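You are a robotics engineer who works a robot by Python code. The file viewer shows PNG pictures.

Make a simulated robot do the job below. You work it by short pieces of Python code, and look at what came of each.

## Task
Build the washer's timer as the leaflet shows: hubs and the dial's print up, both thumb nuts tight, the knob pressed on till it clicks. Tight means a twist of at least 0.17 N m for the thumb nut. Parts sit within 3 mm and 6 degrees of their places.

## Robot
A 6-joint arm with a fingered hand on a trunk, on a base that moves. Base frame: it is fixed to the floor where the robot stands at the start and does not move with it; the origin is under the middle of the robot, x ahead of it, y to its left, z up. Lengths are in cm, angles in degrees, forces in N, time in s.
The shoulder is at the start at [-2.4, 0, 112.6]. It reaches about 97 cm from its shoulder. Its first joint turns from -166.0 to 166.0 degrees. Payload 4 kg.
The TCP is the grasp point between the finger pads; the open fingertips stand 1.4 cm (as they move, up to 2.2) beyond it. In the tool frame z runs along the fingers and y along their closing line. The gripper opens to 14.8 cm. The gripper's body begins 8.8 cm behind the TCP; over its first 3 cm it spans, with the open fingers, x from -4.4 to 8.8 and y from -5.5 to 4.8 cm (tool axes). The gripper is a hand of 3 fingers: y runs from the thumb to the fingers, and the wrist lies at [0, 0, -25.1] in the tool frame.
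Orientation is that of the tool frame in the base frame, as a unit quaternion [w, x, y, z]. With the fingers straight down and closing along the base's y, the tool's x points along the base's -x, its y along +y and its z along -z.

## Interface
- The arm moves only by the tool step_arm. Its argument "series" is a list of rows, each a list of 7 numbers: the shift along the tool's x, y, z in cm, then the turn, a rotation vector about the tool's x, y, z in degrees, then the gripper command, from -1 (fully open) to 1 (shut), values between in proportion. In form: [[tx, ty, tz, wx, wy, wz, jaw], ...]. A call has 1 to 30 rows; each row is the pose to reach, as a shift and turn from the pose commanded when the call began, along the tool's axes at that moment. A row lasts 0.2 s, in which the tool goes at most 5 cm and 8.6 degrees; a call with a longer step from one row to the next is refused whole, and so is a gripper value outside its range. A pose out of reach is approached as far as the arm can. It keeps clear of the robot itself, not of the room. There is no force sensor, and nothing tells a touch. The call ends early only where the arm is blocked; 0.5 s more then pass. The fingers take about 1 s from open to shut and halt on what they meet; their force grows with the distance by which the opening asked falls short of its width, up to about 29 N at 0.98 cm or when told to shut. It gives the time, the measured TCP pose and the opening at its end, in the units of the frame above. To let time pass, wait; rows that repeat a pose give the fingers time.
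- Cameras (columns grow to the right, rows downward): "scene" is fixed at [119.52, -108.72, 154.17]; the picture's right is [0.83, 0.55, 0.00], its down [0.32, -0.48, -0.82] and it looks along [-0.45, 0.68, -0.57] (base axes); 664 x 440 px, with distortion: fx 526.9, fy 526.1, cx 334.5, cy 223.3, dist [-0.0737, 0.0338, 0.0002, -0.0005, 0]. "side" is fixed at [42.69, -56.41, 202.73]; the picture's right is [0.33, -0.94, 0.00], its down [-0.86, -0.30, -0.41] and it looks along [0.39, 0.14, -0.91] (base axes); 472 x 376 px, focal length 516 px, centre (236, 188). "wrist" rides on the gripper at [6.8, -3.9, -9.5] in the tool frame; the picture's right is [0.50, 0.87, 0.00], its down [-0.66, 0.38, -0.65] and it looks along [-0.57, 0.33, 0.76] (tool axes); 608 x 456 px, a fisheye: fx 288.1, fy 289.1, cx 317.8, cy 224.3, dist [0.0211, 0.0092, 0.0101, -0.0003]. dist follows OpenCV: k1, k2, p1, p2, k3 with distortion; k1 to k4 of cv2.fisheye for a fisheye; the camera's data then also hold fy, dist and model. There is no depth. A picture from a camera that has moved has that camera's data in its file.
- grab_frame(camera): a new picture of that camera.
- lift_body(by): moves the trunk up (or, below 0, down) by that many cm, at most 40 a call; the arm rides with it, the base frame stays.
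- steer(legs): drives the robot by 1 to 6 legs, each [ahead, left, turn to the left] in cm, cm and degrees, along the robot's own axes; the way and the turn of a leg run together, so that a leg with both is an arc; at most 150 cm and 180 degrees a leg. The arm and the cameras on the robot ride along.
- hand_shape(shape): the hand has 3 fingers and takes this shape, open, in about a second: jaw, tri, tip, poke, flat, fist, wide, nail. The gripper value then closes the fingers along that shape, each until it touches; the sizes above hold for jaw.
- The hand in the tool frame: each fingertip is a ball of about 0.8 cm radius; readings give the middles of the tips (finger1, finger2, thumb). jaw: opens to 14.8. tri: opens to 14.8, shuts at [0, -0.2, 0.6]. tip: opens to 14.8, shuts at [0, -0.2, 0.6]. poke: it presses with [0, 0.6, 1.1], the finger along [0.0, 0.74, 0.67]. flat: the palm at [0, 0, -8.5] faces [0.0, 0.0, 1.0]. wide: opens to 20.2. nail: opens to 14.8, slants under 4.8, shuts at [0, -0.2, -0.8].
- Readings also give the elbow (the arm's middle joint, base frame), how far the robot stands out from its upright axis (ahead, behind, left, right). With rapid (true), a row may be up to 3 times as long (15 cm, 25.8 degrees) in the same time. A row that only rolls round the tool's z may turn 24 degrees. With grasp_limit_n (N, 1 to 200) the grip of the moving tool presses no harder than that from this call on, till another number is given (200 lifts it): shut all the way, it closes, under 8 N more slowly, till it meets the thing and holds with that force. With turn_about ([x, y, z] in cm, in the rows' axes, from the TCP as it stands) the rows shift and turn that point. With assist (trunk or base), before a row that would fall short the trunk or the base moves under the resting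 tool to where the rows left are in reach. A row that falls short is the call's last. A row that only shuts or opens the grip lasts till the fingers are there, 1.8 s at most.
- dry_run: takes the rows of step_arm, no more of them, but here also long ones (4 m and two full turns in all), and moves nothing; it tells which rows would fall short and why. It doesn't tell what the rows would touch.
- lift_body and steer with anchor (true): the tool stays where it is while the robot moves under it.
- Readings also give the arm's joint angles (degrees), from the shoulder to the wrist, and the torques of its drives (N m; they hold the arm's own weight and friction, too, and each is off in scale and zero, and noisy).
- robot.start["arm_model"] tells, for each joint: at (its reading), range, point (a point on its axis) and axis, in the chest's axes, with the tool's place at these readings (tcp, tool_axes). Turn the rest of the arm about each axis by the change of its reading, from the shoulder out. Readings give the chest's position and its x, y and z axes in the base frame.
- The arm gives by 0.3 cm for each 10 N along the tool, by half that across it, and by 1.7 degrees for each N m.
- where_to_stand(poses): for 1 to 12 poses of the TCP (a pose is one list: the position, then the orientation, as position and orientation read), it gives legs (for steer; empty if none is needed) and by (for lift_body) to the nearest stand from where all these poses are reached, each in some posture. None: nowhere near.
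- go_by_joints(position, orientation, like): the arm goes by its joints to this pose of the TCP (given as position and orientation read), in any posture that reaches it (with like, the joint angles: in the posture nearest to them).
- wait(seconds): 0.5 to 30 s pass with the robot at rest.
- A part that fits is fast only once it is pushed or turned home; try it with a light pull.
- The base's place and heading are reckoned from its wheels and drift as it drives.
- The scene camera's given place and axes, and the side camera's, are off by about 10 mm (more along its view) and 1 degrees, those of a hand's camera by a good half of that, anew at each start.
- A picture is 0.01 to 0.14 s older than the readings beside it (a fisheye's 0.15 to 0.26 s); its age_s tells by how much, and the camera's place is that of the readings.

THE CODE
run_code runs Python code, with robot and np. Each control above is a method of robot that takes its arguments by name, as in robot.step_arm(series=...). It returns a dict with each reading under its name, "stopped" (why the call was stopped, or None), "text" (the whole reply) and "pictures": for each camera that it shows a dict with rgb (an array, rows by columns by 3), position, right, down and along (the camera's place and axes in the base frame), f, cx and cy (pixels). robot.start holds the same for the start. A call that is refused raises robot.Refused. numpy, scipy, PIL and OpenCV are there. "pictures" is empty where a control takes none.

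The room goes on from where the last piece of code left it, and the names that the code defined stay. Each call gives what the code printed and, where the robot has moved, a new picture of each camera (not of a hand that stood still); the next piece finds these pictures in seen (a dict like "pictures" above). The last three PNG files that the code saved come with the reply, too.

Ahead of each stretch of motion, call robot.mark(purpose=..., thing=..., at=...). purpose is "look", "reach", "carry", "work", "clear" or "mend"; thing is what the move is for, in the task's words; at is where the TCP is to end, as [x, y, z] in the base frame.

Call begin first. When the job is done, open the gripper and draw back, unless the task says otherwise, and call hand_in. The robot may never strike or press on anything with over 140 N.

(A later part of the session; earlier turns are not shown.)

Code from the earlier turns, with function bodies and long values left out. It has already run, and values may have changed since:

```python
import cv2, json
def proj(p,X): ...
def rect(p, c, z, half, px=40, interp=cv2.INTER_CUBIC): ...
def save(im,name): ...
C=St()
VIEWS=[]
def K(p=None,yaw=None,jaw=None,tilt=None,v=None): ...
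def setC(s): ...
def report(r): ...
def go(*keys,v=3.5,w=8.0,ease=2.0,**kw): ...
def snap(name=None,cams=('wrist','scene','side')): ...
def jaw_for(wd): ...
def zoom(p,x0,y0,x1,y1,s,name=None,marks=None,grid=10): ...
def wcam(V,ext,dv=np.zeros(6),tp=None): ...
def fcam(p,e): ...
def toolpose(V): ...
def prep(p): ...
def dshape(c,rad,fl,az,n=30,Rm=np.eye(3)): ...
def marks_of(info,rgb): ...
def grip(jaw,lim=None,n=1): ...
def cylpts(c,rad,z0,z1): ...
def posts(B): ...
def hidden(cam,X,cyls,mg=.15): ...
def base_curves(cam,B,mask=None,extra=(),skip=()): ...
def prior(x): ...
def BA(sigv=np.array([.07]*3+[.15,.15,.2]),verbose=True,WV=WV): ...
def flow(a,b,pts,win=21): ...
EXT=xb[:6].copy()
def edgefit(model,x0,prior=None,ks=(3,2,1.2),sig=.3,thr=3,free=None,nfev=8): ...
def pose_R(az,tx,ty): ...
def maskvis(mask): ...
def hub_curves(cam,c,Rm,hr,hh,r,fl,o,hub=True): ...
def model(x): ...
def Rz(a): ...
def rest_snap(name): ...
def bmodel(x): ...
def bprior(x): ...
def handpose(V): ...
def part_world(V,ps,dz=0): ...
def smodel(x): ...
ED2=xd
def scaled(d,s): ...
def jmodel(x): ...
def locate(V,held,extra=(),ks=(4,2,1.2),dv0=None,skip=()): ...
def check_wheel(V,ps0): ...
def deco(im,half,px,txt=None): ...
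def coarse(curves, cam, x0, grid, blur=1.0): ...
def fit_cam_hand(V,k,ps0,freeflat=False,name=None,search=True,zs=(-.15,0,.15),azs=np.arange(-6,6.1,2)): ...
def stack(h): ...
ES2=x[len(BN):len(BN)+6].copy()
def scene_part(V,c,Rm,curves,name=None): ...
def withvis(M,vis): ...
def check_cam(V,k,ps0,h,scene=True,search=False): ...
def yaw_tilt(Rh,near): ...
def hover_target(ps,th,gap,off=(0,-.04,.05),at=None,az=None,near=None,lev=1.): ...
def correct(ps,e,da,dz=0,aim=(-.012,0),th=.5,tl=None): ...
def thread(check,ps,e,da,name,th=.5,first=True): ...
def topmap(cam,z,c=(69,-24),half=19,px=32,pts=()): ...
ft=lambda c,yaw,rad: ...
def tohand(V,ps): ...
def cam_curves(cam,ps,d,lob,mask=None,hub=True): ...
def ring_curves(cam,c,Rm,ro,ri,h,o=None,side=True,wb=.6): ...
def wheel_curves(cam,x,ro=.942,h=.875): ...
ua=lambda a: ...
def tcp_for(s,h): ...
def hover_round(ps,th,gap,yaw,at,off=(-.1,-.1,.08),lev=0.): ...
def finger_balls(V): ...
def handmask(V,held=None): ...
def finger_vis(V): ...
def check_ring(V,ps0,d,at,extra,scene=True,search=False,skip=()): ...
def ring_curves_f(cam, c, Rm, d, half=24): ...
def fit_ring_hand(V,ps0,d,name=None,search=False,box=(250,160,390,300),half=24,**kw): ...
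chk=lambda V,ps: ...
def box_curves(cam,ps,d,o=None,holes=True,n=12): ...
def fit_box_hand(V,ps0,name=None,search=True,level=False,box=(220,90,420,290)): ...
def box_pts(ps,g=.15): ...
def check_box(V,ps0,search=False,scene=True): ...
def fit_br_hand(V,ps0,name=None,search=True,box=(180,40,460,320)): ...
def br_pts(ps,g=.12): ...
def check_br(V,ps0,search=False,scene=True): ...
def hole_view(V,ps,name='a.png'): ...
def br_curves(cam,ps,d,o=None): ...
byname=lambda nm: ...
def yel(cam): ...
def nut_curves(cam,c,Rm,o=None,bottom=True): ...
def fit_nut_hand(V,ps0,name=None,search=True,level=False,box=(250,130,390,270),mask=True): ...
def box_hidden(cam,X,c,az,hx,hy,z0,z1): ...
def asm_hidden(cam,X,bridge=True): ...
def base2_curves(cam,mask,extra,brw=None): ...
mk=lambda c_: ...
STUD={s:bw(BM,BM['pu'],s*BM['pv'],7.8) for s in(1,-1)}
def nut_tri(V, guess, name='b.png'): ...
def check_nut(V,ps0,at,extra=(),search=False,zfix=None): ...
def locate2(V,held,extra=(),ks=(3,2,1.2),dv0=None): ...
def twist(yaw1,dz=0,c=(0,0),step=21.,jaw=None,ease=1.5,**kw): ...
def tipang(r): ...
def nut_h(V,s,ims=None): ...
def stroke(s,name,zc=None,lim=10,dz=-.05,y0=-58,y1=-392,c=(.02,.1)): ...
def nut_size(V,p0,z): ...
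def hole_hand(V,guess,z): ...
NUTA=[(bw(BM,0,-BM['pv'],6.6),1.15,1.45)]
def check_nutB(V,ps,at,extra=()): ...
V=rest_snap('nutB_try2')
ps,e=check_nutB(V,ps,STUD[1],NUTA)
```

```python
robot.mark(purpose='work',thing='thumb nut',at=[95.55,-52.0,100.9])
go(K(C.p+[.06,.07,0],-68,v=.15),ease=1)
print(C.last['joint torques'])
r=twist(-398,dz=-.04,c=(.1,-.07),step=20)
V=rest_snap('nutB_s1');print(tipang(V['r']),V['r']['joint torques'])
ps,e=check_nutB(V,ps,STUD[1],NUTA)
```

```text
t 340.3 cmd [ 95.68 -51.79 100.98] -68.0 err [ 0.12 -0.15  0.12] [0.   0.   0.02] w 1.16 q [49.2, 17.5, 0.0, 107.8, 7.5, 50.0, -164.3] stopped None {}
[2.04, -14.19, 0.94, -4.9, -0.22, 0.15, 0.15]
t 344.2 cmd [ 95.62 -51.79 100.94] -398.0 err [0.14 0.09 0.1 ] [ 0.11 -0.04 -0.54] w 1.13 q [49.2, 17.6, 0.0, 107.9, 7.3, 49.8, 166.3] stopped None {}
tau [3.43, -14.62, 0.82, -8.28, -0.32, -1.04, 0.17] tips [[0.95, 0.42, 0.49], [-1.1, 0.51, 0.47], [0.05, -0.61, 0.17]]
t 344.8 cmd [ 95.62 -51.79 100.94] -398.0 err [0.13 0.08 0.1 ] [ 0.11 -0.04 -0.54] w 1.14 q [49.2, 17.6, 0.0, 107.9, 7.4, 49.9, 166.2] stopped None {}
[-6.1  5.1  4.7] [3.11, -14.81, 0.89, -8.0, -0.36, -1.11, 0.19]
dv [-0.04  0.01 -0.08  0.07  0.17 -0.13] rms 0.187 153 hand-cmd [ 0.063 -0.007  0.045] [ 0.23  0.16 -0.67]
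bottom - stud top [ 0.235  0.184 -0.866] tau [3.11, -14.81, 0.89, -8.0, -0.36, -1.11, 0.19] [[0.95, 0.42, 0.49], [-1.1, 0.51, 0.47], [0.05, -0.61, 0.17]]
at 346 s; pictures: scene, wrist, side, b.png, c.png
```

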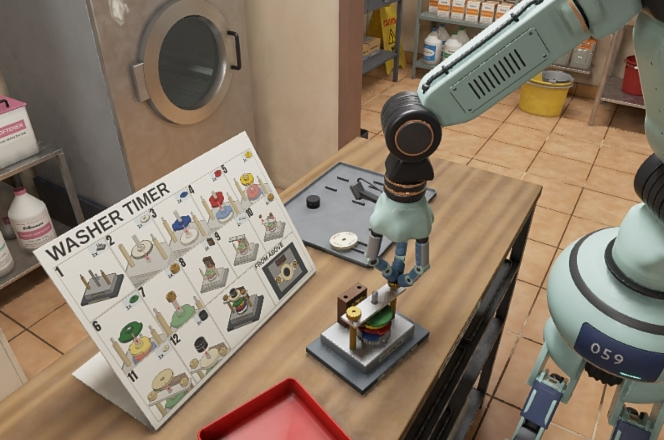

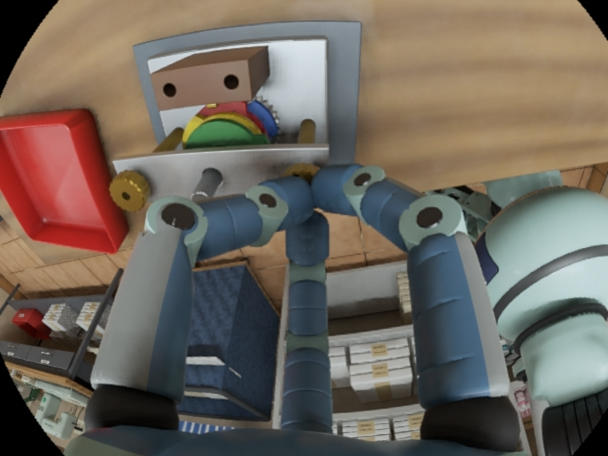

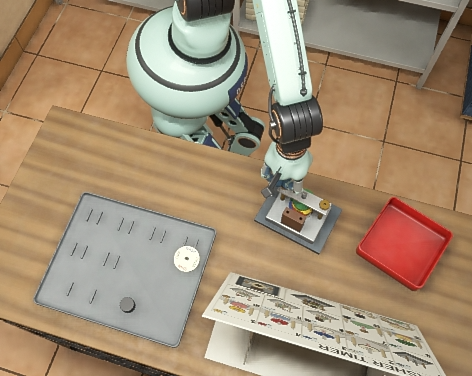

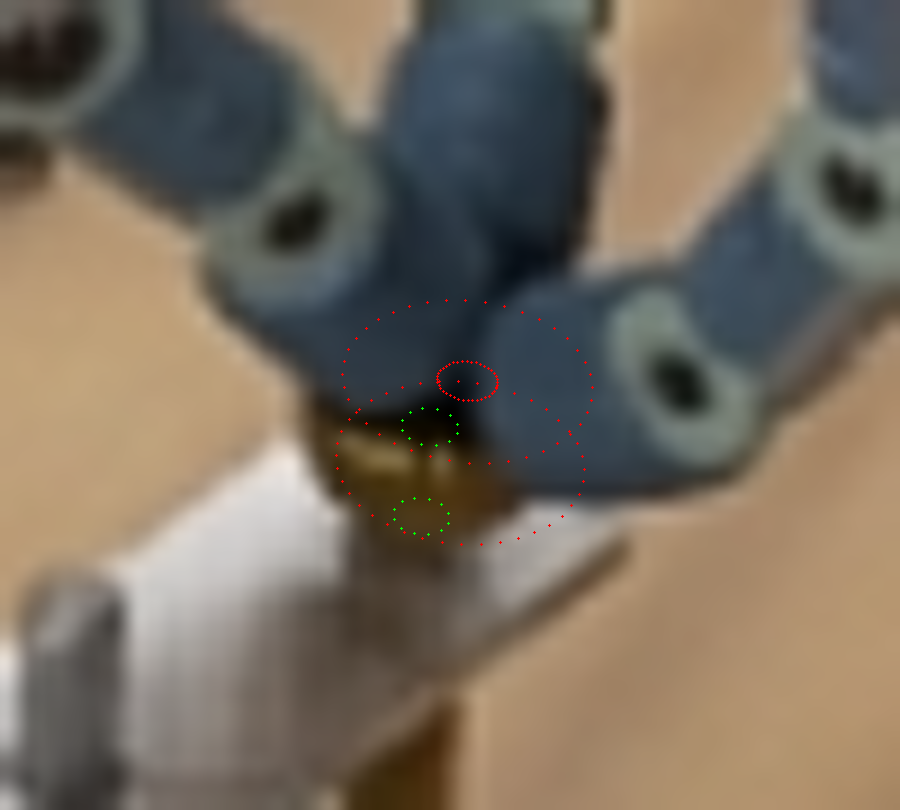

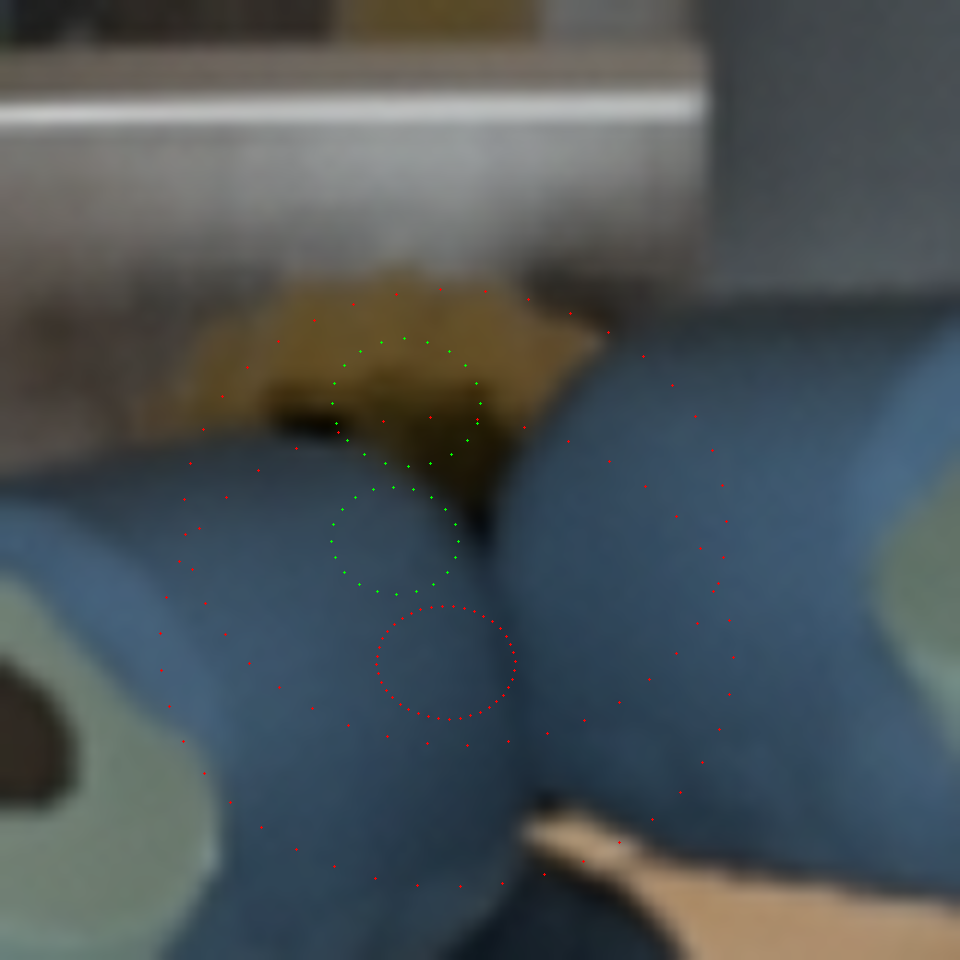

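```python
go(K(C.p+[0,0,.12],jaw=jaw_for(3.1),v=.2),ease=.5)
tgt=np.array([95.52,-51.99,99.95])
def unwind_to(tgt,y1,step=23.5):
    n=int(np.ceil(abs(y1-C.yaw)/step+1));t=np.linspace(0,n,n*50+1);vel=np.minimum(1,np.minimum(t,n-t));u=np.cumsum(vel);u=(u/u[-1])[50::50]
    p0=C.p.copy();y0=C.yaw;path=[np.r_[p0+(tgt-p0)*s,y0+s*(y1-y0),C.tilt,C.jaw] for s in u]
    r=robot.step_arm(series=[[float(a) for a in [*C.R.inv().apply(s[:3]-p0),0,0,-(s[3]-y0),s[6]]] for s in path]);setC(path[-1]);C.last=r;report(r);return r
unwind_to(tgt,-64)
V=snap('nutB_open1');V['tp']=toolpose(V);print(V['r']['joint torques'],V['r']['fingertips'])
locate2(V,[cylpts([.05,.13],1.25,-1.5,-.3)],NUTA);ims=[];print([tuple(map(float,o)) for o in nut_h(V,1,ims)]);save(np.hstack(ims),'b.png')
ps=fit_nut_hand(V,np.array([0.03,.08,-.35,0,0,0]),'a.png',level=True,mask=False)
```

```text
t 349.0 cmd [ 95.62 -51.79 101.06] -398.0 err [ 0.14  0.02 -0.08] [ 0.18  0.18 -0.28] w 3.29 q [49.3, 17.5, 0.0, 107.9, 7.3, 49.8, 166.0] stopped None {}
t 352.7 cmd [ 95.52 -51.99  99.95] -64.0 err [ 0.06 -0.03  0.06] [ 0.06  0.1  -0.01] w 3.25 q [49.0, 18.8, 0.0, 107.8, 7.5, 48.6, -168.2] stopped None {}
[2.71, -15.77, 0.72, -6.07, -0.14, 0.09, 0.17] [[1.97, 1.18, 0.66], [-1.97, 1.19, 0.68], [0.0, -2.35, 0.59]]
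dv [-0.14  0.02  0.04 -0.04 -0.07 -1.37] rms 0.129 141 hand-cmd [-0.103 -0.091  0.084] [ 0.11 -0.06 -1.32]
[(99.6, 0.0, 0.78), (99.65, 0.06, 0.44)]
nut in hand [0.195, 0.18, -0.569, 0.0, -0.186, 0.049] [0.022 0.011 0.032 0.265 0.263] rms 0.243 78
at 353 s; pictures: scene, wrist, side, b.png, a.png
```

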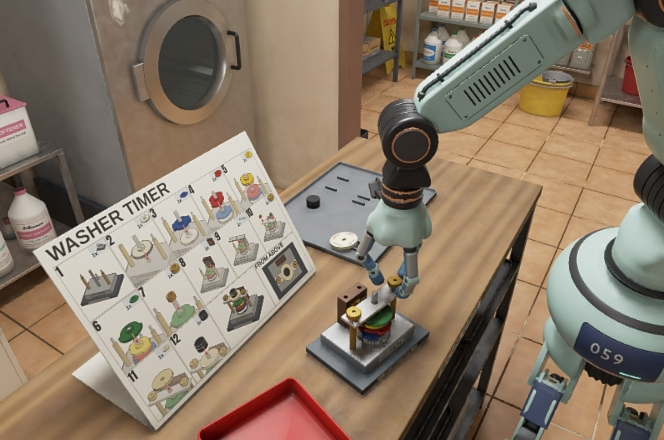

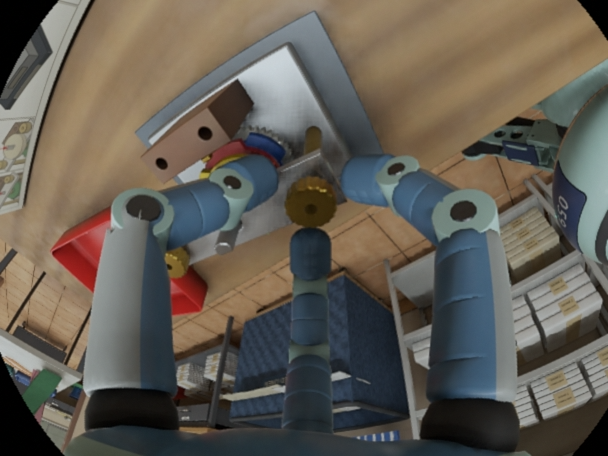

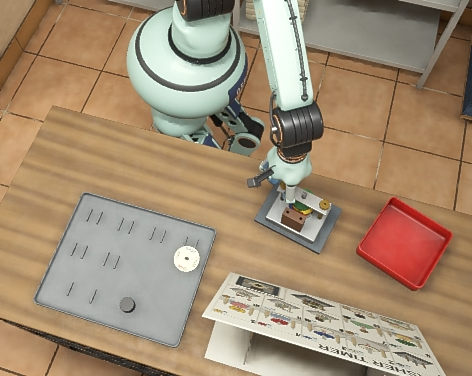

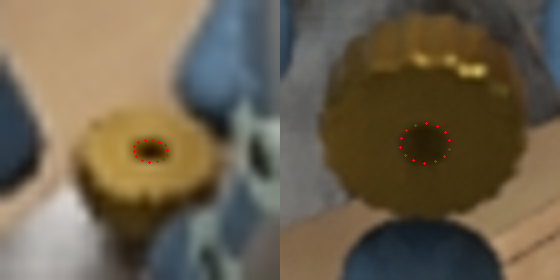

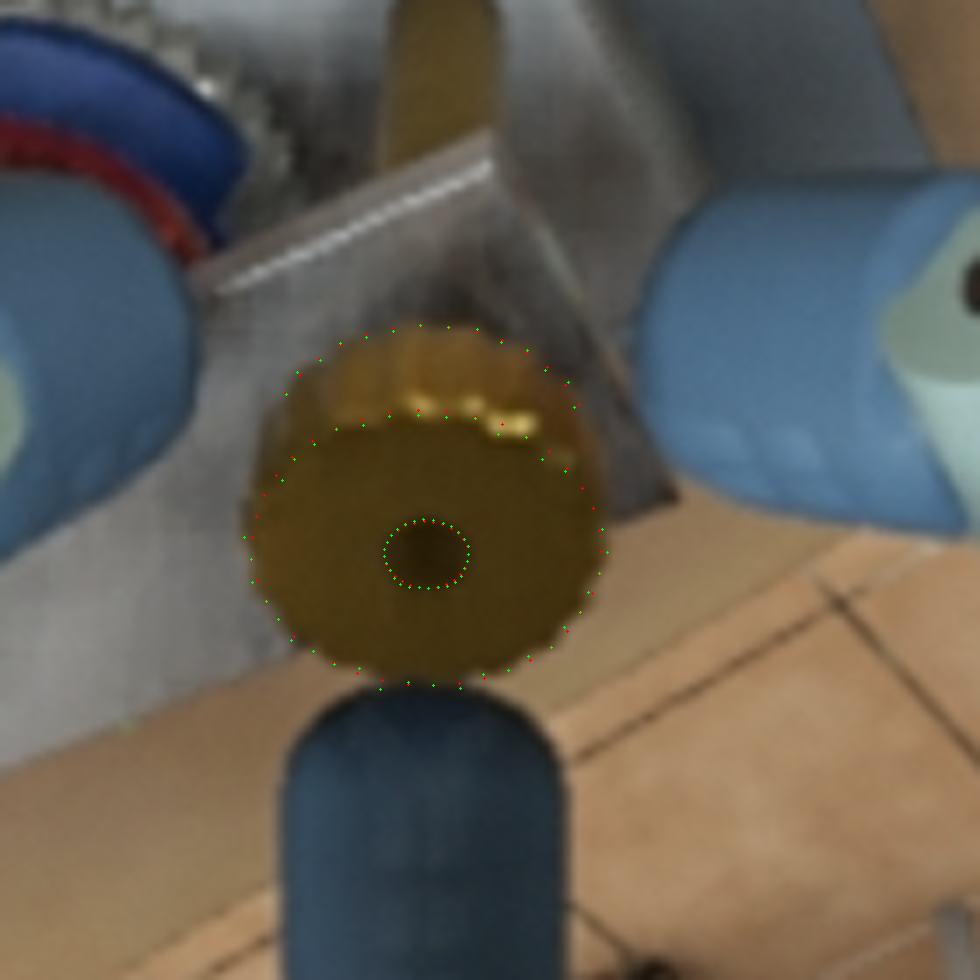

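```python
def stroke(s,name,zc=None,lim=10,dz=-.05,y0=-64,y1=-398,c=(.02,.1),extra=(),back=True):
    if back:
        grip(jaw_for(2.9))
        twist(y0,dz=0 if zc is None else zc-C.p[2],c=c,step=23.5,ease=1)
    grip(1,lim=lim)
    twist(y1,dz=dz,c=c,step=23,ease=1)
    V=rest_snap(name);print('tip angles',tipang(V['r']),V['r']['joint torques'])
    locate2(V,[cylpts([.05,.13],1.25,-1.5,-.3)],extra);ims=[];print('HEIGHT',[tuple(map(float,o)) for o in nut_h(V,s,ims)]);save(np.hstack(ims),'a.png');return V
robot.mark(purpose='work',thing='thumb nut',at=[95.52,-52.0,99.75])
V=stroke(1,'nutB_s2',dz=-.15,extra=NUTA,back=False)
for k,zc in ((3,99.82),(4,99.8)):
    if V['r']['joint torques'][6]>.25: break
    V=stroke(1,'nutB_s%d'%k,zc=zc,dz=-.05,extra=NUTA)
```

```text
t 353.8 cmd [ 95.52 -51.99  99.95] -64.0 err [ 0.07 -0.04  0.05] [ 0.1  -0.06 -0.27] w 1.93 q [49.0, 18.8, 0.0, 107.9, 7.5, 48.6, -167.9] stopped None {}
[[1.49, 0.92, 0.52], [-1.46, 0.89, 0.57], [-0.05, -1.64, 0.53]]
t 357.4 cmd [ 95.54 -52.03  99.8 ] -398.0 err [ 0.18 -0.14  0.18] [-0.22  0.07 -0.17] w 1.89 q [49.0, 18.8, 0.0, 108.1, 7.9, 48.2, 165.6] stopped None {}
tau [1.98, -15.18, 0.73, -5.88, -0.08, 0.28, 0.1] tips [[1.49, 0.92, 0.52], [-1.51, 0.77, 0.57], [-0.05, -1.62, 0.56]]
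t 357.9 cmd [ 95.54 -52.03  99.8 ] -398.0 err [ 0.17 -0.15  0.19] [-0.4  -0.1   0.08] w 1.9 q [49.0, 18.8, 0.0, 108.1, 7.9, 48.2, 165.4] stopped None {}
tip angles [ 1.7  3.  -1.8] [2.0, -15.09, 0.84, -6.02, -0.04, 0.13, 0.12]
dv [ 0.08 -0.03 -0.16 -0.2  -0.35 -0.04] rms 0.104 127 hand-cmd [ 0.199 -0.148  0.046] [-0.5  -0.43  0.07]
HEIGHT [(99.53, -0.02, 0.57), (99.92, 0.06, 0.52)]
t 358.9 cmd [ 95.54 -52.03  99.8 ] -398.0 err [ 0.2  -0.16  0.16] [-0.29 -0.14  0.08] w 2.84 q [49.0, 18.9, 0.0, 108.1, 7.9, 48.2, 165.4] stopped None {}
[[1.93, 1.09, 0.63], [-1.9, 1.11, 0.61], [0.01, -2.15, 0.63]]
t 362.5 cmd [ 95.52 -51.99  99.82] -64.0 err [-0.02 -0.04 -0.06] [ 0.13 -0.22 -0.01] w 2.87 q [49.1, 19.1, 0.0, 107.9, 7.8, 48.4, -168.7] stopped None {}
tau [2.57, -15.36, 0.79, -6.51, -0.18, 0.04, 0.13] tips [[1.93, 1.14, 0.63], [-1.9, 1.11, 0.61], [0.01, -2.15, 0.63]]
t 363.4 cmd [ 95.52 -51.99  99.82] -64.0 err [-0.02 -0.05 -0.06] [-0.12 -0.19 -0.17] w 1.9 q [49.1, 19.1, 0.0, 107.9, 7.8, 48.4, -168.5] stopped None {}
[[1.5, 0.97, 0.55], [-1.67, 0.98, 0.62], [-0.05, -1.55, 0.63]]
t 367.4 cmd [ 95.54 -52.03  99.77] -398.0 err [ 0.04 -0.02  0.05] [0.04 0.11 0.08] w 1.84 q [48.9, 19.1, 0.0, 108.0, 7.7, 48.2, 165.7] stopped None {}
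tau [1.88, -17.07, 0.72, -7.15, 0.02, -0.07, 0.12] tips [[1.46, 0.91, 0.51], [-1.49, 0.88, 0.57], [-0.04, -1.48, 0.55]]
t 367.9 cmd [ 95.54 -52.03  99.77] -398.0 err [ 0.04 -0.02  0.05] [0.04 0.11 0.08] w 1.84 q [48.9, 19.1, 0.0, 108.0, 7.7, 48.2, 165.6] stopped None {}
tip angles [ 1.9 -0.6 -1.5] [2.24, -16.9, 0.82, -7.11, 0.06, -0.05, 0.15]
dv [-0.07 -0.04 -0.05 -0.24  0.14 -0.28] rms 0.217 134 hand-cmd [-0.077 -0.116 -0.096] [-0.17  0.19 -0.23]
HEIGHT [(99.45, -0.02, 0.57), (99.65, 0.1, 0.4)]
t 369.7 cmd [ 95.54 -52.03  99.77] -398.0 err [ 0.04 -0.03  0.1 ] [0.04 0.11 0.08] w 2.91 q [49.0, 19.1, 0.0, 107.9, 7.7, 48.2, 165.6] stopped None {}
[[1.99, 1.06, 0.64], [-1.95, 1.1, 0.46], [0.0, -2.25, 0.6]]
t 373.4 cmd [ 95.52 -51.99  99.8 ] -64.0 err [-0.01 -0.08 -0.12] [-0.06 -0.1  -0.01] w 2.9 q [49.0, 19.0, 0.0, 108.1, 7.8, 48.2, -168.5] stopped None {}
tau [2.82, -15.56, 0.73, -5.94, -0.21, -0.02, 0.18] tips [[2.03, 1.13, 0.65], [-2.04, 1.04, 0.69], [0.0, -2.25, 0.6]]
t 374.3 cmd [ 95.52 -51.99  99.8 ] -64.0 err [-0.02 -0.1  -0.17] [ 0.04 -0.16 -0.17] w 1.96 q [49.0, 19.1, 0.0, 108.0, 7.9, 48.2, -168.3] stopped None {}
[[1.46, 0.97, 0.49], [-1.39, 0.78, 0.49], [0.04, -1.6, 0.45]]
t 377.9 cmd [ 95.54 -52.03  99.75] -398.0 err [ 0.11 -0.07 -0.05] [-0.   -0.   -0.17] w 1.92 q [48.8, 19.1, 0.0, 108.1, 7.6, 48.1, 166.0] stopped None {}
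tau [2.77, -17.68, 0.73, -8.42, -0.35, -0.9, 0.11] tips [[1.48, 0.82, 0.57], [-1.46, 0.86, 0.52], [0.04, -1.6, 0.45]]
t 378.4 cmd [ 95.54 -52.03  99.75] -398.0 err [ 0.11 -0.07 -0.05] [-0.07  0.15 -0.17] w 1.91 q [48.8, 19.1, 0.0, 108.1, 7.6, 48.0, 166.1] stopped None {}
tip angles [-1.  -0.5  1.4] [2.9, -17.29, 0.83, -8.15, -0.24, -0.73, 0.14]
dv [-0.12 -0.03 -0.07 -0.22  0.21 -0.41] rms 0.25 129 hand-cmd [ 0.011 -0.144 -0.136] [-0.24  0.35 -0.57]
HEIGHT [(99.39, 0.0, 0.61), (99.57, 0.06, 0.51)]
at 378 s; pictures: scene, wrist, side, a.png
```

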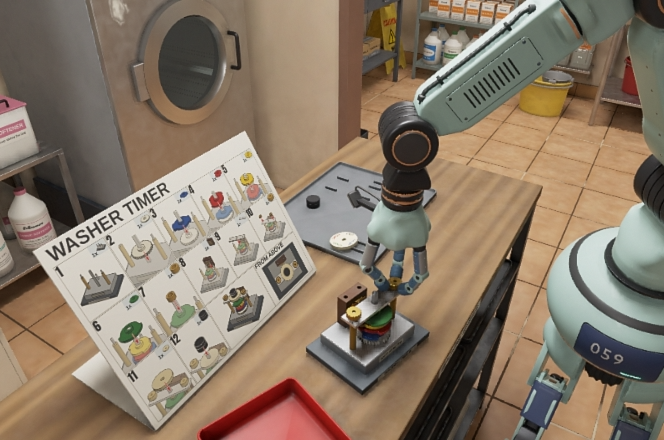

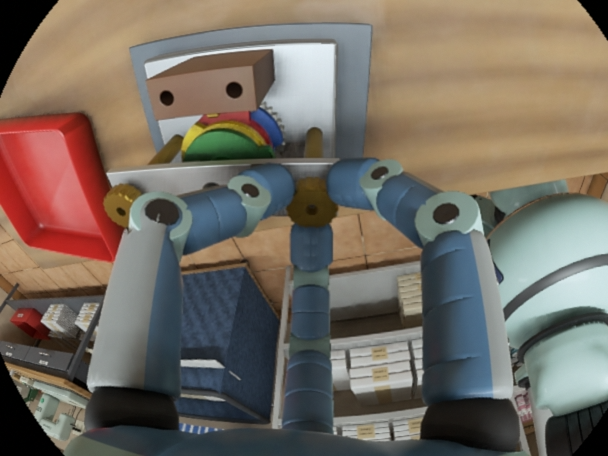

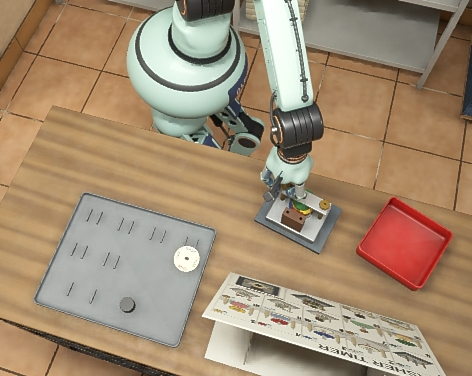

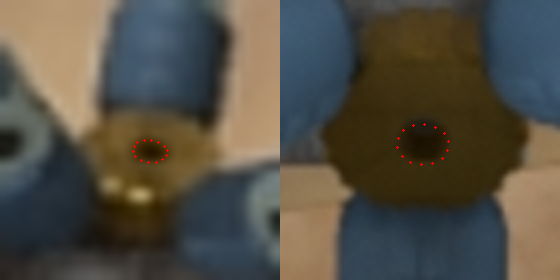

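```python
import inspect
robot.mark(purpose="work",thing="thumb nut",at=[95.5,-52.0,99.8])
grip(jaw_for(2.9))
twist(-64,dz=99.83-C.p[2],c=(.02,.1),step=23.5,ease=1)
grip(1,lim=12)
r=twist(-180,c=(.02,.1),step=18,ease=1)
print(tipang(r))
```

```text
t 379.6 cmd [ 95.54 -52.03  99.75] -398.0 err [ 0.04 -0.14  0.07] [-0.14  0.29 -0.17] w 2.98 q [48.9, 19.0, 0.0, 108.0, 7.6, 48.1, 165.9] stopped None {}
[[2.03, 1.06, 0.61], [-1.88, 1.1, 0.49], [-0.01, -2.21, 0.44]]
t 383.3 cmd [ 95.52 -51.99  99.83] -64.0 err [0.04 0.03 0.02] [ 0.19 -0.12  0.15] w 3.03 q [48.9, 19.0, 0.0, 108.0, 7.6, 48.4, -168.4] stopped None {}
tau [2.71, -15.34, 0.84, -6.2, -0.17, -0.03, 0.15] tips [[2.0, 1.07, 0.54], [-1.88, 1.1, 0.49], [-0.01, -2.19, 0.54]]
t 384.4 cmd [ 95.52 -51.99  99.83] -64.0 err [ 0.04  0.04 -0.02] [ 0.    0.   -0.01] w 2.01 q [48.9, 19.0, 0.0, 108.0, 7.6, 48.3, -168.2] stopped None {}
[[1.43, 0.77, 0.57], [-1.42, 0.8, 0.46], [-0.02, -1.58, 0.44]]
t 386.5 cmd [ 95.64 -51.86  99.83] -180.0 err [-0.04 -0.04 -0.07] [ 0.   -0.11 -0.57] w 2.02 q [49.0, 18.9, 0.0, 108.3, 7.7, 48.2, -51.9] stopped None {}
tau [2.03, -15.01, 0.83, -5.01, -0.13, 0.77, 0.19] tips [[1.43, 0.77, 0.57], [-1.51, 0.79, 0.53], [-0.02, -1.58, 0.44]]
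[-1.7  2.4 -0.7]
at 386 s; pictures: scene, wrist, side
```

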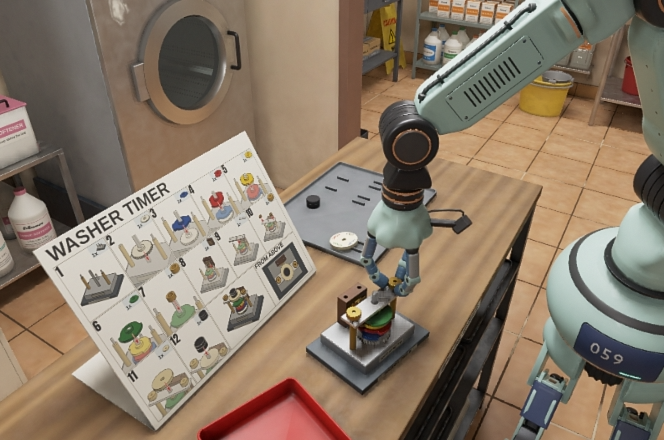

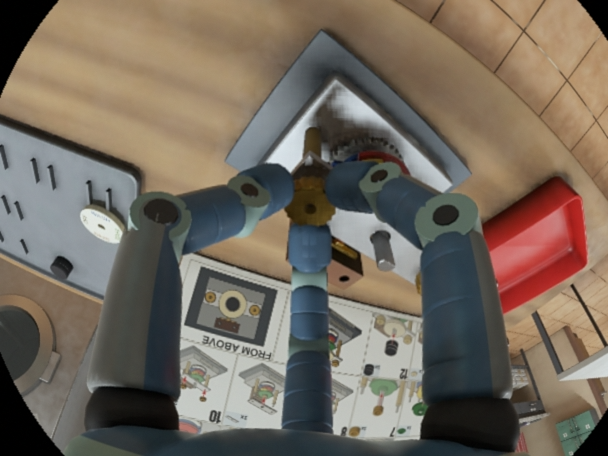

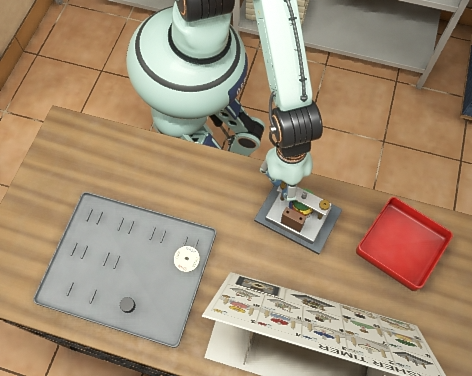

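```python
for y in (-260,-330,-398):
    r=twist(y,c=(.02,.1),step=18,ease=1)
    print(tipang(r))
    if r['joint torques'][6]>0.27: break
V=rest_snap('nutB5')
locate2(V,[cylpts([.05,.13],1.25,-1.5,-.3)],NUTA);ims=[];print('HEIGHT',[tuple(map(float,o)) for o in nut_h(V,1,ims)]);save(np.hstack(ims),'a.png')
```

```text
t 388.0 cmd [ 95.72 -51.97  99.83] -260.0 err [-0.1   0.07 -0.09] [ 0.09 -0.07  0.07] w 2.03 q [48.8, 18.9, 0.0, 108.2, 7.4, 48.2, 28.0] stopped None {}
tau [1.15, -15.6, 0.76, -6.15, 0.44, 0.18, 0.28] tips [[1.62, 0.63, 0.48], [-1.22, 1.07, 0.54], [-0.02, -1.58, 0.44]]
[ -8.7 -11.3  -0.7]
t 388.5 cmd [ 95.72 -51.97  99.83] -260.0 err [-0.1   0.05 -0.09] [ 0.09 -0.07  0.14] w 2.02 q [48.8, 18.9, 0.0, 108.2, 7.4, 48.2, 28.0] stopped None {}
dv [ 0.08 -0.12 -0.01  0.43  0.68  0.08] rms 0.118 143 hand-cmd [-0.041 -0.151 -0.111] [0.53 0.65 0.21]
HEIGHT [(99.4, -0.02, 0.73), (99.39, -0.08, 1.03)]
at 388 s; pictures: scene, wrist, side, a.png
```

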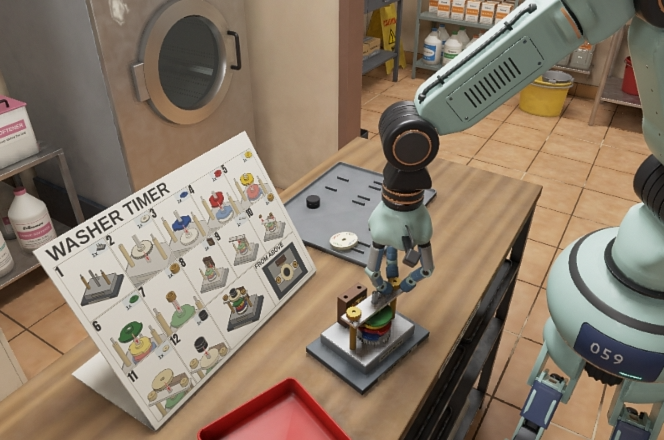

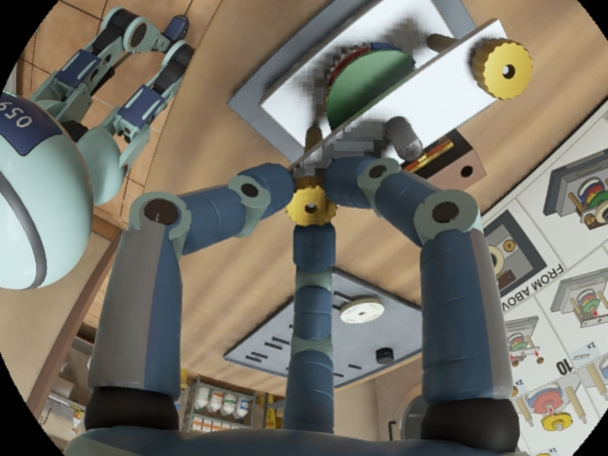

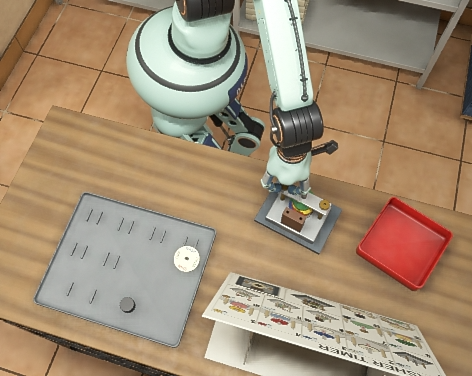

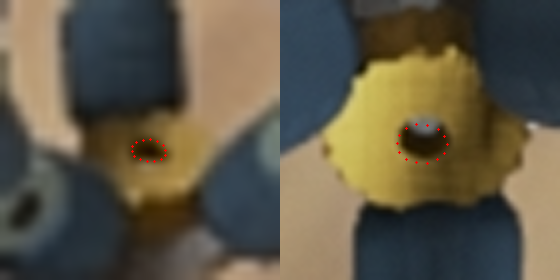

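```python
r=twist(-275,c=(.02,.1),step=5,ease=1,grasp_limit_n=20)
print(tipang(r))
r=robot.wait(seconds=0.5);C.last=r;print(r['joint torques'],tipang(r))
```

```text
t 389.5 cmd [ 95.72 -51.99  99.83] -275.0 err [ 0.04 -0.13 -0.02] [ 0.07 -0.25  0.38] w 2.05 q [48.9, 19.0, 0.0, 108.1, 7.7, 48.3, 42.4] stopped None {}
tau [1.05, -16.26, 0.74, -7.19, 0.52, 0.09, 0.32] tips [[1.43, 0.75, 0.5], [-1.42, 0.89, 0.46], [0.02, -1.51, 0.45]]
[-2.3 -2.1  0.8]
[1.19, -16.37, 0.79, -6.28, 0.63, 0.51, 0.35] [-2.1 -2.1  0.8]
at 390 s; pictures: scene, wrist, side
```

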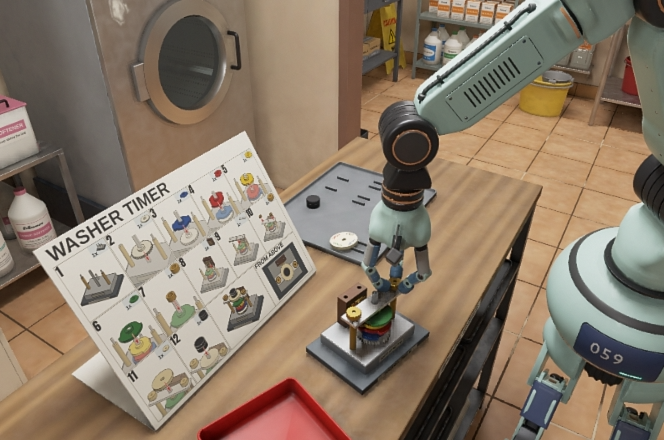

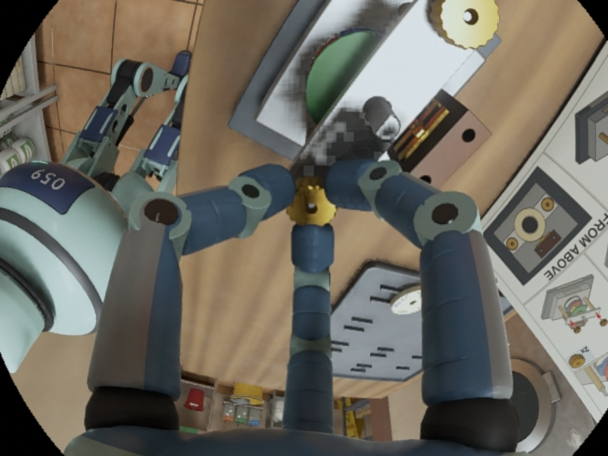

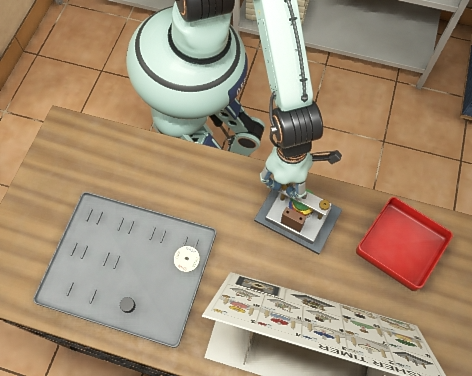

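```python
r=twist(-290,c=(.02,.1),step=5,ease=1)
print(tipang(r))
r=robot.wait(seconds=0.5);C.last=r;print(r['joint torques'],tipang(r))
```

```text
t 391.0 cmd [ 95.71 -52.02  99.83] -290.0 err [ 0.05 -0.12 -0.02] [ 0.13 -0.19  0.53] w 2.05 q [48.8, 19.0, 0.0, 108.0, 7.6, 48.4, 57.4] stopped None {}
tau [1.2, -16.37, 0.87, -7.32, 0.63, 0.15, 0.41] tips [[1.36, 0.8, 0.51], [-1.42, 0.89, 0.46], [-0.01, -1.57, 0.52]]
[ 0.5 -2.1 -0.4]
[1.36, -17.1, 0.73, -7.01, 0.64, 0.04, 0.43] [ 0.5 -2.1 -0.4]
at 391 s; pictures: scene, wrist, side
```

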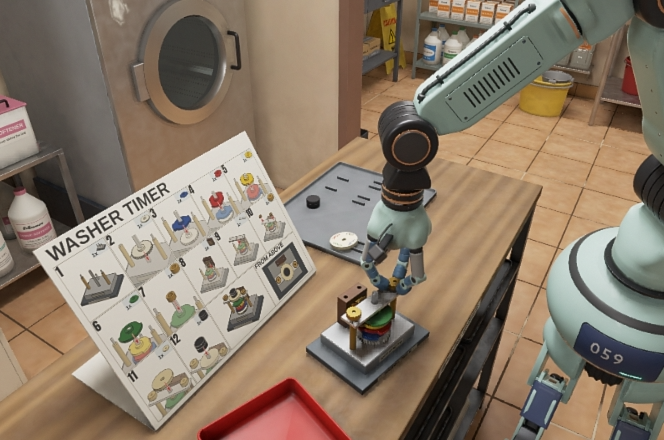

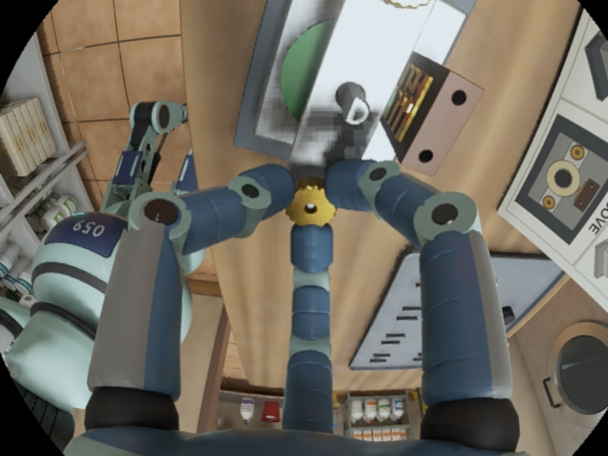

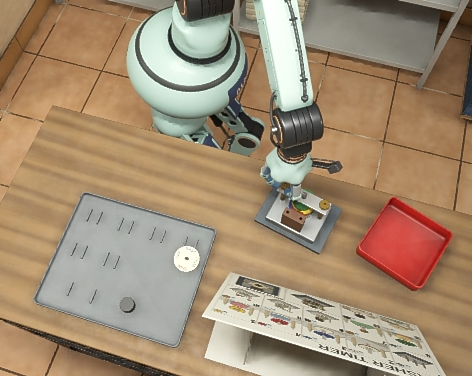

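```python
names=['nutA_pre','nutA_closed','switch_pre','switch_lift','bridge_pre','bridge_lift','spacer_seated','nutB_pre']
allnames=[V['name'] for V in VIEWS];print(allnames[:-45])
ims=[]
for n in names:
    V=byname(n);cam=wcam(V,EXT)
    im=rect(cam,(74.73,-36.6),89.4,5,30).copy();cv2.putText(im,n,(4,14),0,.5,(255,0,0),1);ims.append(im)
save(np.vstack([np.hstack(ims[:4]),np.hstack(ims[4:])]),'a.png')
Vn=snap('now',cams=('scene','side'))
save(np.hstack([rect(fcam(Vn['side'],ED2),(74.73,-36.6),89.4,6,45),rect(fcam(Vn['scene'],ES2),(74.73,-36.6),89.4,6,45)]),'b.png')
```

```text
['v0', 'v1', 'v2', 'wheel_pre', 'wheel_closed', 'base1', 'base2', 'base2_rest', 'wheel_hover', 'wheel_try', 'wheel_on', 'wheel_down', 'wheel_released', 'wheel_seated', 'blue_pre', 'blue_closed', 'blue_hover', 'blue_hover2', 'blue_try', 'blue_on', 'blue_down', 'blue_seated', 'red_pre', 'red_down', 'red_closed', 'red_lift', 'red_lift2', 'red_hover', 'red_hover2', 'red_try', 'red_down', 'red_seated', 'yellow_pre', 'yellow_down', 'yellow_lift', 'yellow_lift2', 'yellow_regrip', 'yellow_closed', 'yellow_hover', 'yellow_try', 'yellow_try2', 'yellow_down', 'yellow_seated', 'green_pre', 'green_closed', 'green_lift', 'green_closed2', 'green_lift2', 'green_mid', 'green_hover', 'green_hover2', 'green_try', 'green_down', 'green_seated', 'spacer_pre', 'spacer_closed', 'spacer_pre2', 'spacer_tip0', 'spacer_tip1', 'spacer_down', 'spacer_closed2', 'spacer_lift', 'spacer_hover', 'spacer_hover2', 'spacer_try', 'spacer_down2']
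at 391 s; pictures: a.png, b.png
```

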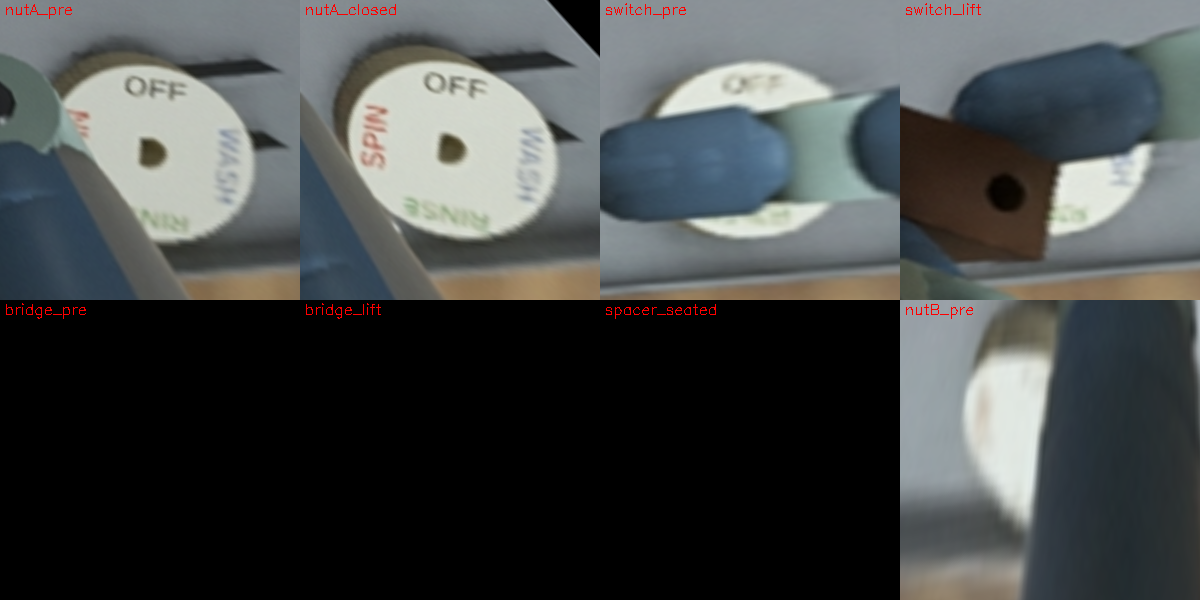

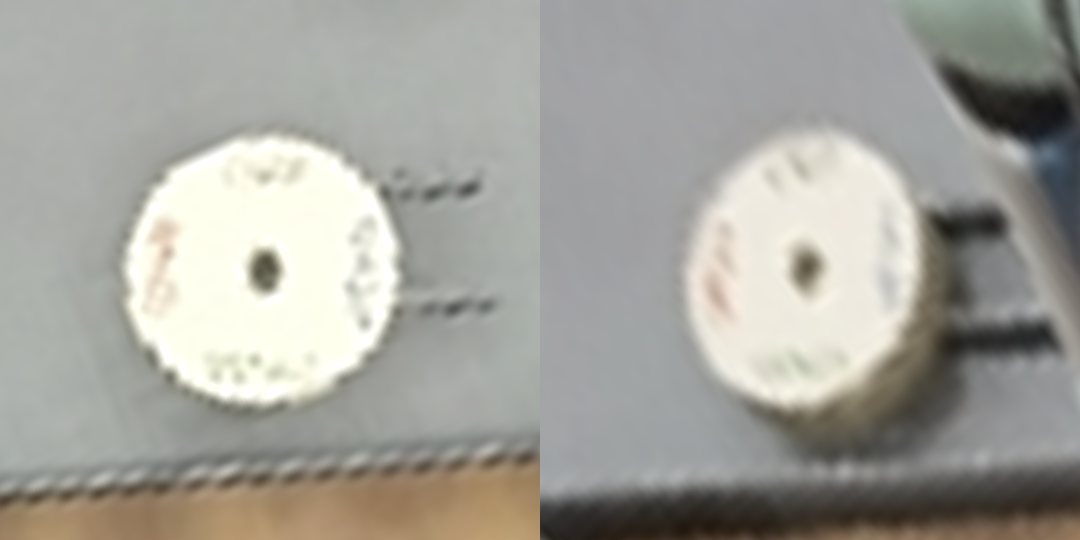

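```python
ims=[]
for n in ['nutA_pre','nutA_closed']:
    V=byname(n);cam=wcam(V,EXT);u,v=proj(cam,np.array([74.73,-36.6,89.4])).astype(int);print(u,v,cam['position'])
    x0=np.clip(u-55,0,608-110);y0=np.clip(v-55,0,456-110)
    ims.append(zoom(V['wrist'],x0,y0,x0+110,y0+110,5))
cam=fcam(Vn['scene'],ES2);u,v=proj(cam,np.array([74.73,-36.6,89.4])).astype(int);ims.append(zoom(cam,u-25,v-25,u+25,v+25,11))
save(np.hstack(ims),'a.png')
# which views see the dial unoccluded?
for V in VIEWS:
    if 'wrist' not in V: continue
    try:
        cam=wcam(V,EXT);d=np.array([74.73,-36.6,89.4])-cam['position'];u,v=proj(cam,np.array([74.73,-36.6,89.4]))
        if d@cam['along']>0 and 10<u<598 and 10<v<430 and np.linalg.norm(d)<33:
            print(V['name'],round(u),round(v),round(np.linalg.norm(d),1),V['wrist']['rgb'][int(v)-8:int(v)+8,int(u)-8:int(u)+8].mean((0,1)).round())
    except Exception as e: pass
```

```text
523 230 [ 60.71648105 -25.10773649 101.76057377]
535 256 [ 60.89494606 -25.07310915  99.39964602]
v1 319 186 31.4 [202. 206. 197.]
v2 450 68 19.9 [163. 164. 151.]
wheel_pre 508 132 13.5 [135. 134. 117.]
wheel_closed 510 136 13.5 [130. 128. 108.]
base1 232 211 32.4 [194. 201. 194.]
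yellow_pre 315 306 30.5 [70. 83. 77.]
yellow_down 321 324 29.5 [52. 60. 59.]
yellow_lift 323 315 29.9 [68. 76. 77.]
yellow_lift2 323 315 29.9 [70. 78. 80.]
yellow_regrip 307 359 26.2 [52. 62. 59.]
yellow_closed 307 359 26.2 [52. 60. 56.]
green_pre 524 31 15.2 [98. 95. 78.]
green_closed 563 47 13.5 [92. 87. 65.]
green_lift 542 37 14.3 [106. 103.  85.]
green_closed2 568 22 13.9 [98. 94. 74.]
green_lift2 547 23 14.8 [92. 89. 69.]
switch_pre 313 284 27.6 [ 82. 110. 134.]
switch_closed 313 307 26.4 [51. 68. 82.]
switch_lift 299 249 25.4 [57. 58. 56.]
nutA_pre 524 230 21.9 [159. 159. 145.]
nutA_closed 536 257 20.6 [169. 170. 154.]
at 391 s; pictures: a.png
```

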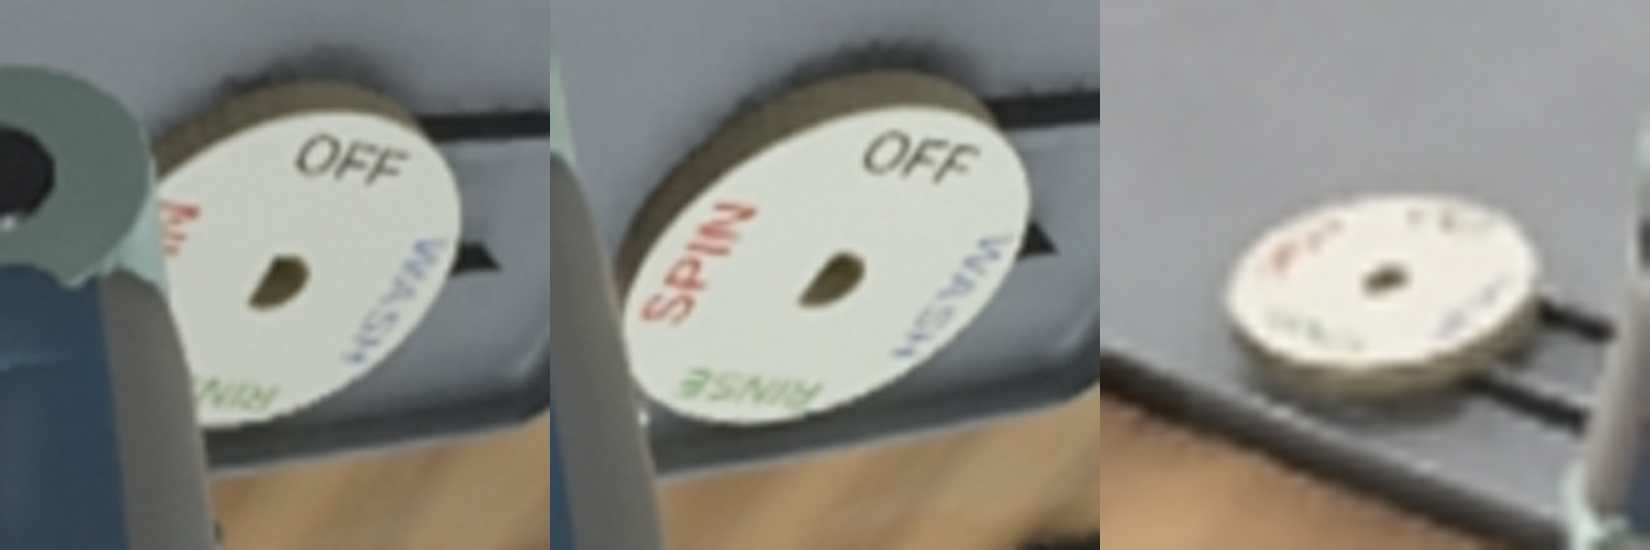

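```python
def dial_curves(cam,x,D,o=None,hole=True):
    o=o or {};c=np.array(x[:3]);Rm=pose_R(*x[3:6]);ro,th,hr,fl=D
    out=ring_curves(cam,c,Rm,ro,0,th,o,wb=.4)
    if hole:
        for XT in dshape(c,hr,fl,0,24,Rm): out.append((cam,*XT,dict(o)))
    return out
Va,Vb=byname('nutA_pre'),byname('nutA_closed')
for V in (Va,Vb): prep(V['wrist']); V['mask']=handmask(V)
prep(Vn['scene']);prep(Vn['side'])
sc_=fcam(Vn['scene'],ES2);sd_=fcam(Vn['side'],ED2)
def mdl(x):
    D=x[6:10];M=[]
    M+=dial_curves(wcam(Va,EXT,np.r_[x[10:13],0,0,0]),x,D,dict(vis=maskvis(Va['mask'])))
    M+=dial_curves(wcam(Vb,EXT,np.r_[x[13:16],0,0,0]),x,D,dict(vis=maskvis(Vb['mask'])))
    xs=x.copy();xs[:3]+=x[16:19]
    M+=dial_curves(sc_,xs,D,hole=False)
    xs=x.copy();xs[:3]+=x[19:22]
    M+=dial_curves(sd_,xs,D,hole=False)[:1]
    return M
x0=np.r_[74.73,-36.6,89.46,176,0,-8,3.0,.6,.52,.35,np.zeros(12)]
pr=lambda x:np.r_[x[10:]/.1,(x[7]-.6)/.3,(x[8]-.52)/.05,(x[9]-.35)/.1]
x,inf=edgefit(mdl,x0,pr,ks=(6,4,3,2,1.2));print(x.round(2),inf['rms'],inf['sd'].round(2)[:10])
DIAL0=x.copy()
ims=[]
for V in (Va,Vb):
    u,v=proj(wcam(V,EXT),x[:3]).astype(int);x0_=np.clip(u-55,0,608-110);y0=np.clip(v-55,0,456-110)
    ims.append(zoom(V['wrist'],x0_,y0,x0_+110,y0+110,5,None,marks_of(inf,V['wrist']['rgb'])))
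u,v=proj(sc_,x[:3]).astype(int);ims.append(zoom(sc_,u-25,v-25,u+25,v+25,11,None,marks_of(inf,Vn['scene']['rgb'])))
save(np.hstack(ims),'a.png')
V0=byname('v0')
save(np.hstack([zoom(V0['scene'],u-25,v-25,u+25,v+25,11),zoom(Vn['scene'],u-25,v-25,u+25,v+25,11)]),'b.png')
```

```text
[ 7.4640e+01 -3.6640e+01  8.9400e+01  1.7572e+02  6.7000e-01 -8.2500e+00
  2.9400e+00  6.2000e-01  4.9000e-01  2.5000e-01 -5.0000e-02  6.0000e-02
 -0.0000e+00 -6.0000e-02 -4.0000e-02  2.0000e-02 -2.0000e-02  0.0000e+00
  3.0000e-02 -9.0000e-02  2.0000e-02 -0.0000e+00] 0.09762187888409841 [0.06 0.06 0.07 2.13 0.19 0.18 0.01 0.02 0.01 0.01]
at 391 s; pictures: a.png, b.png
```

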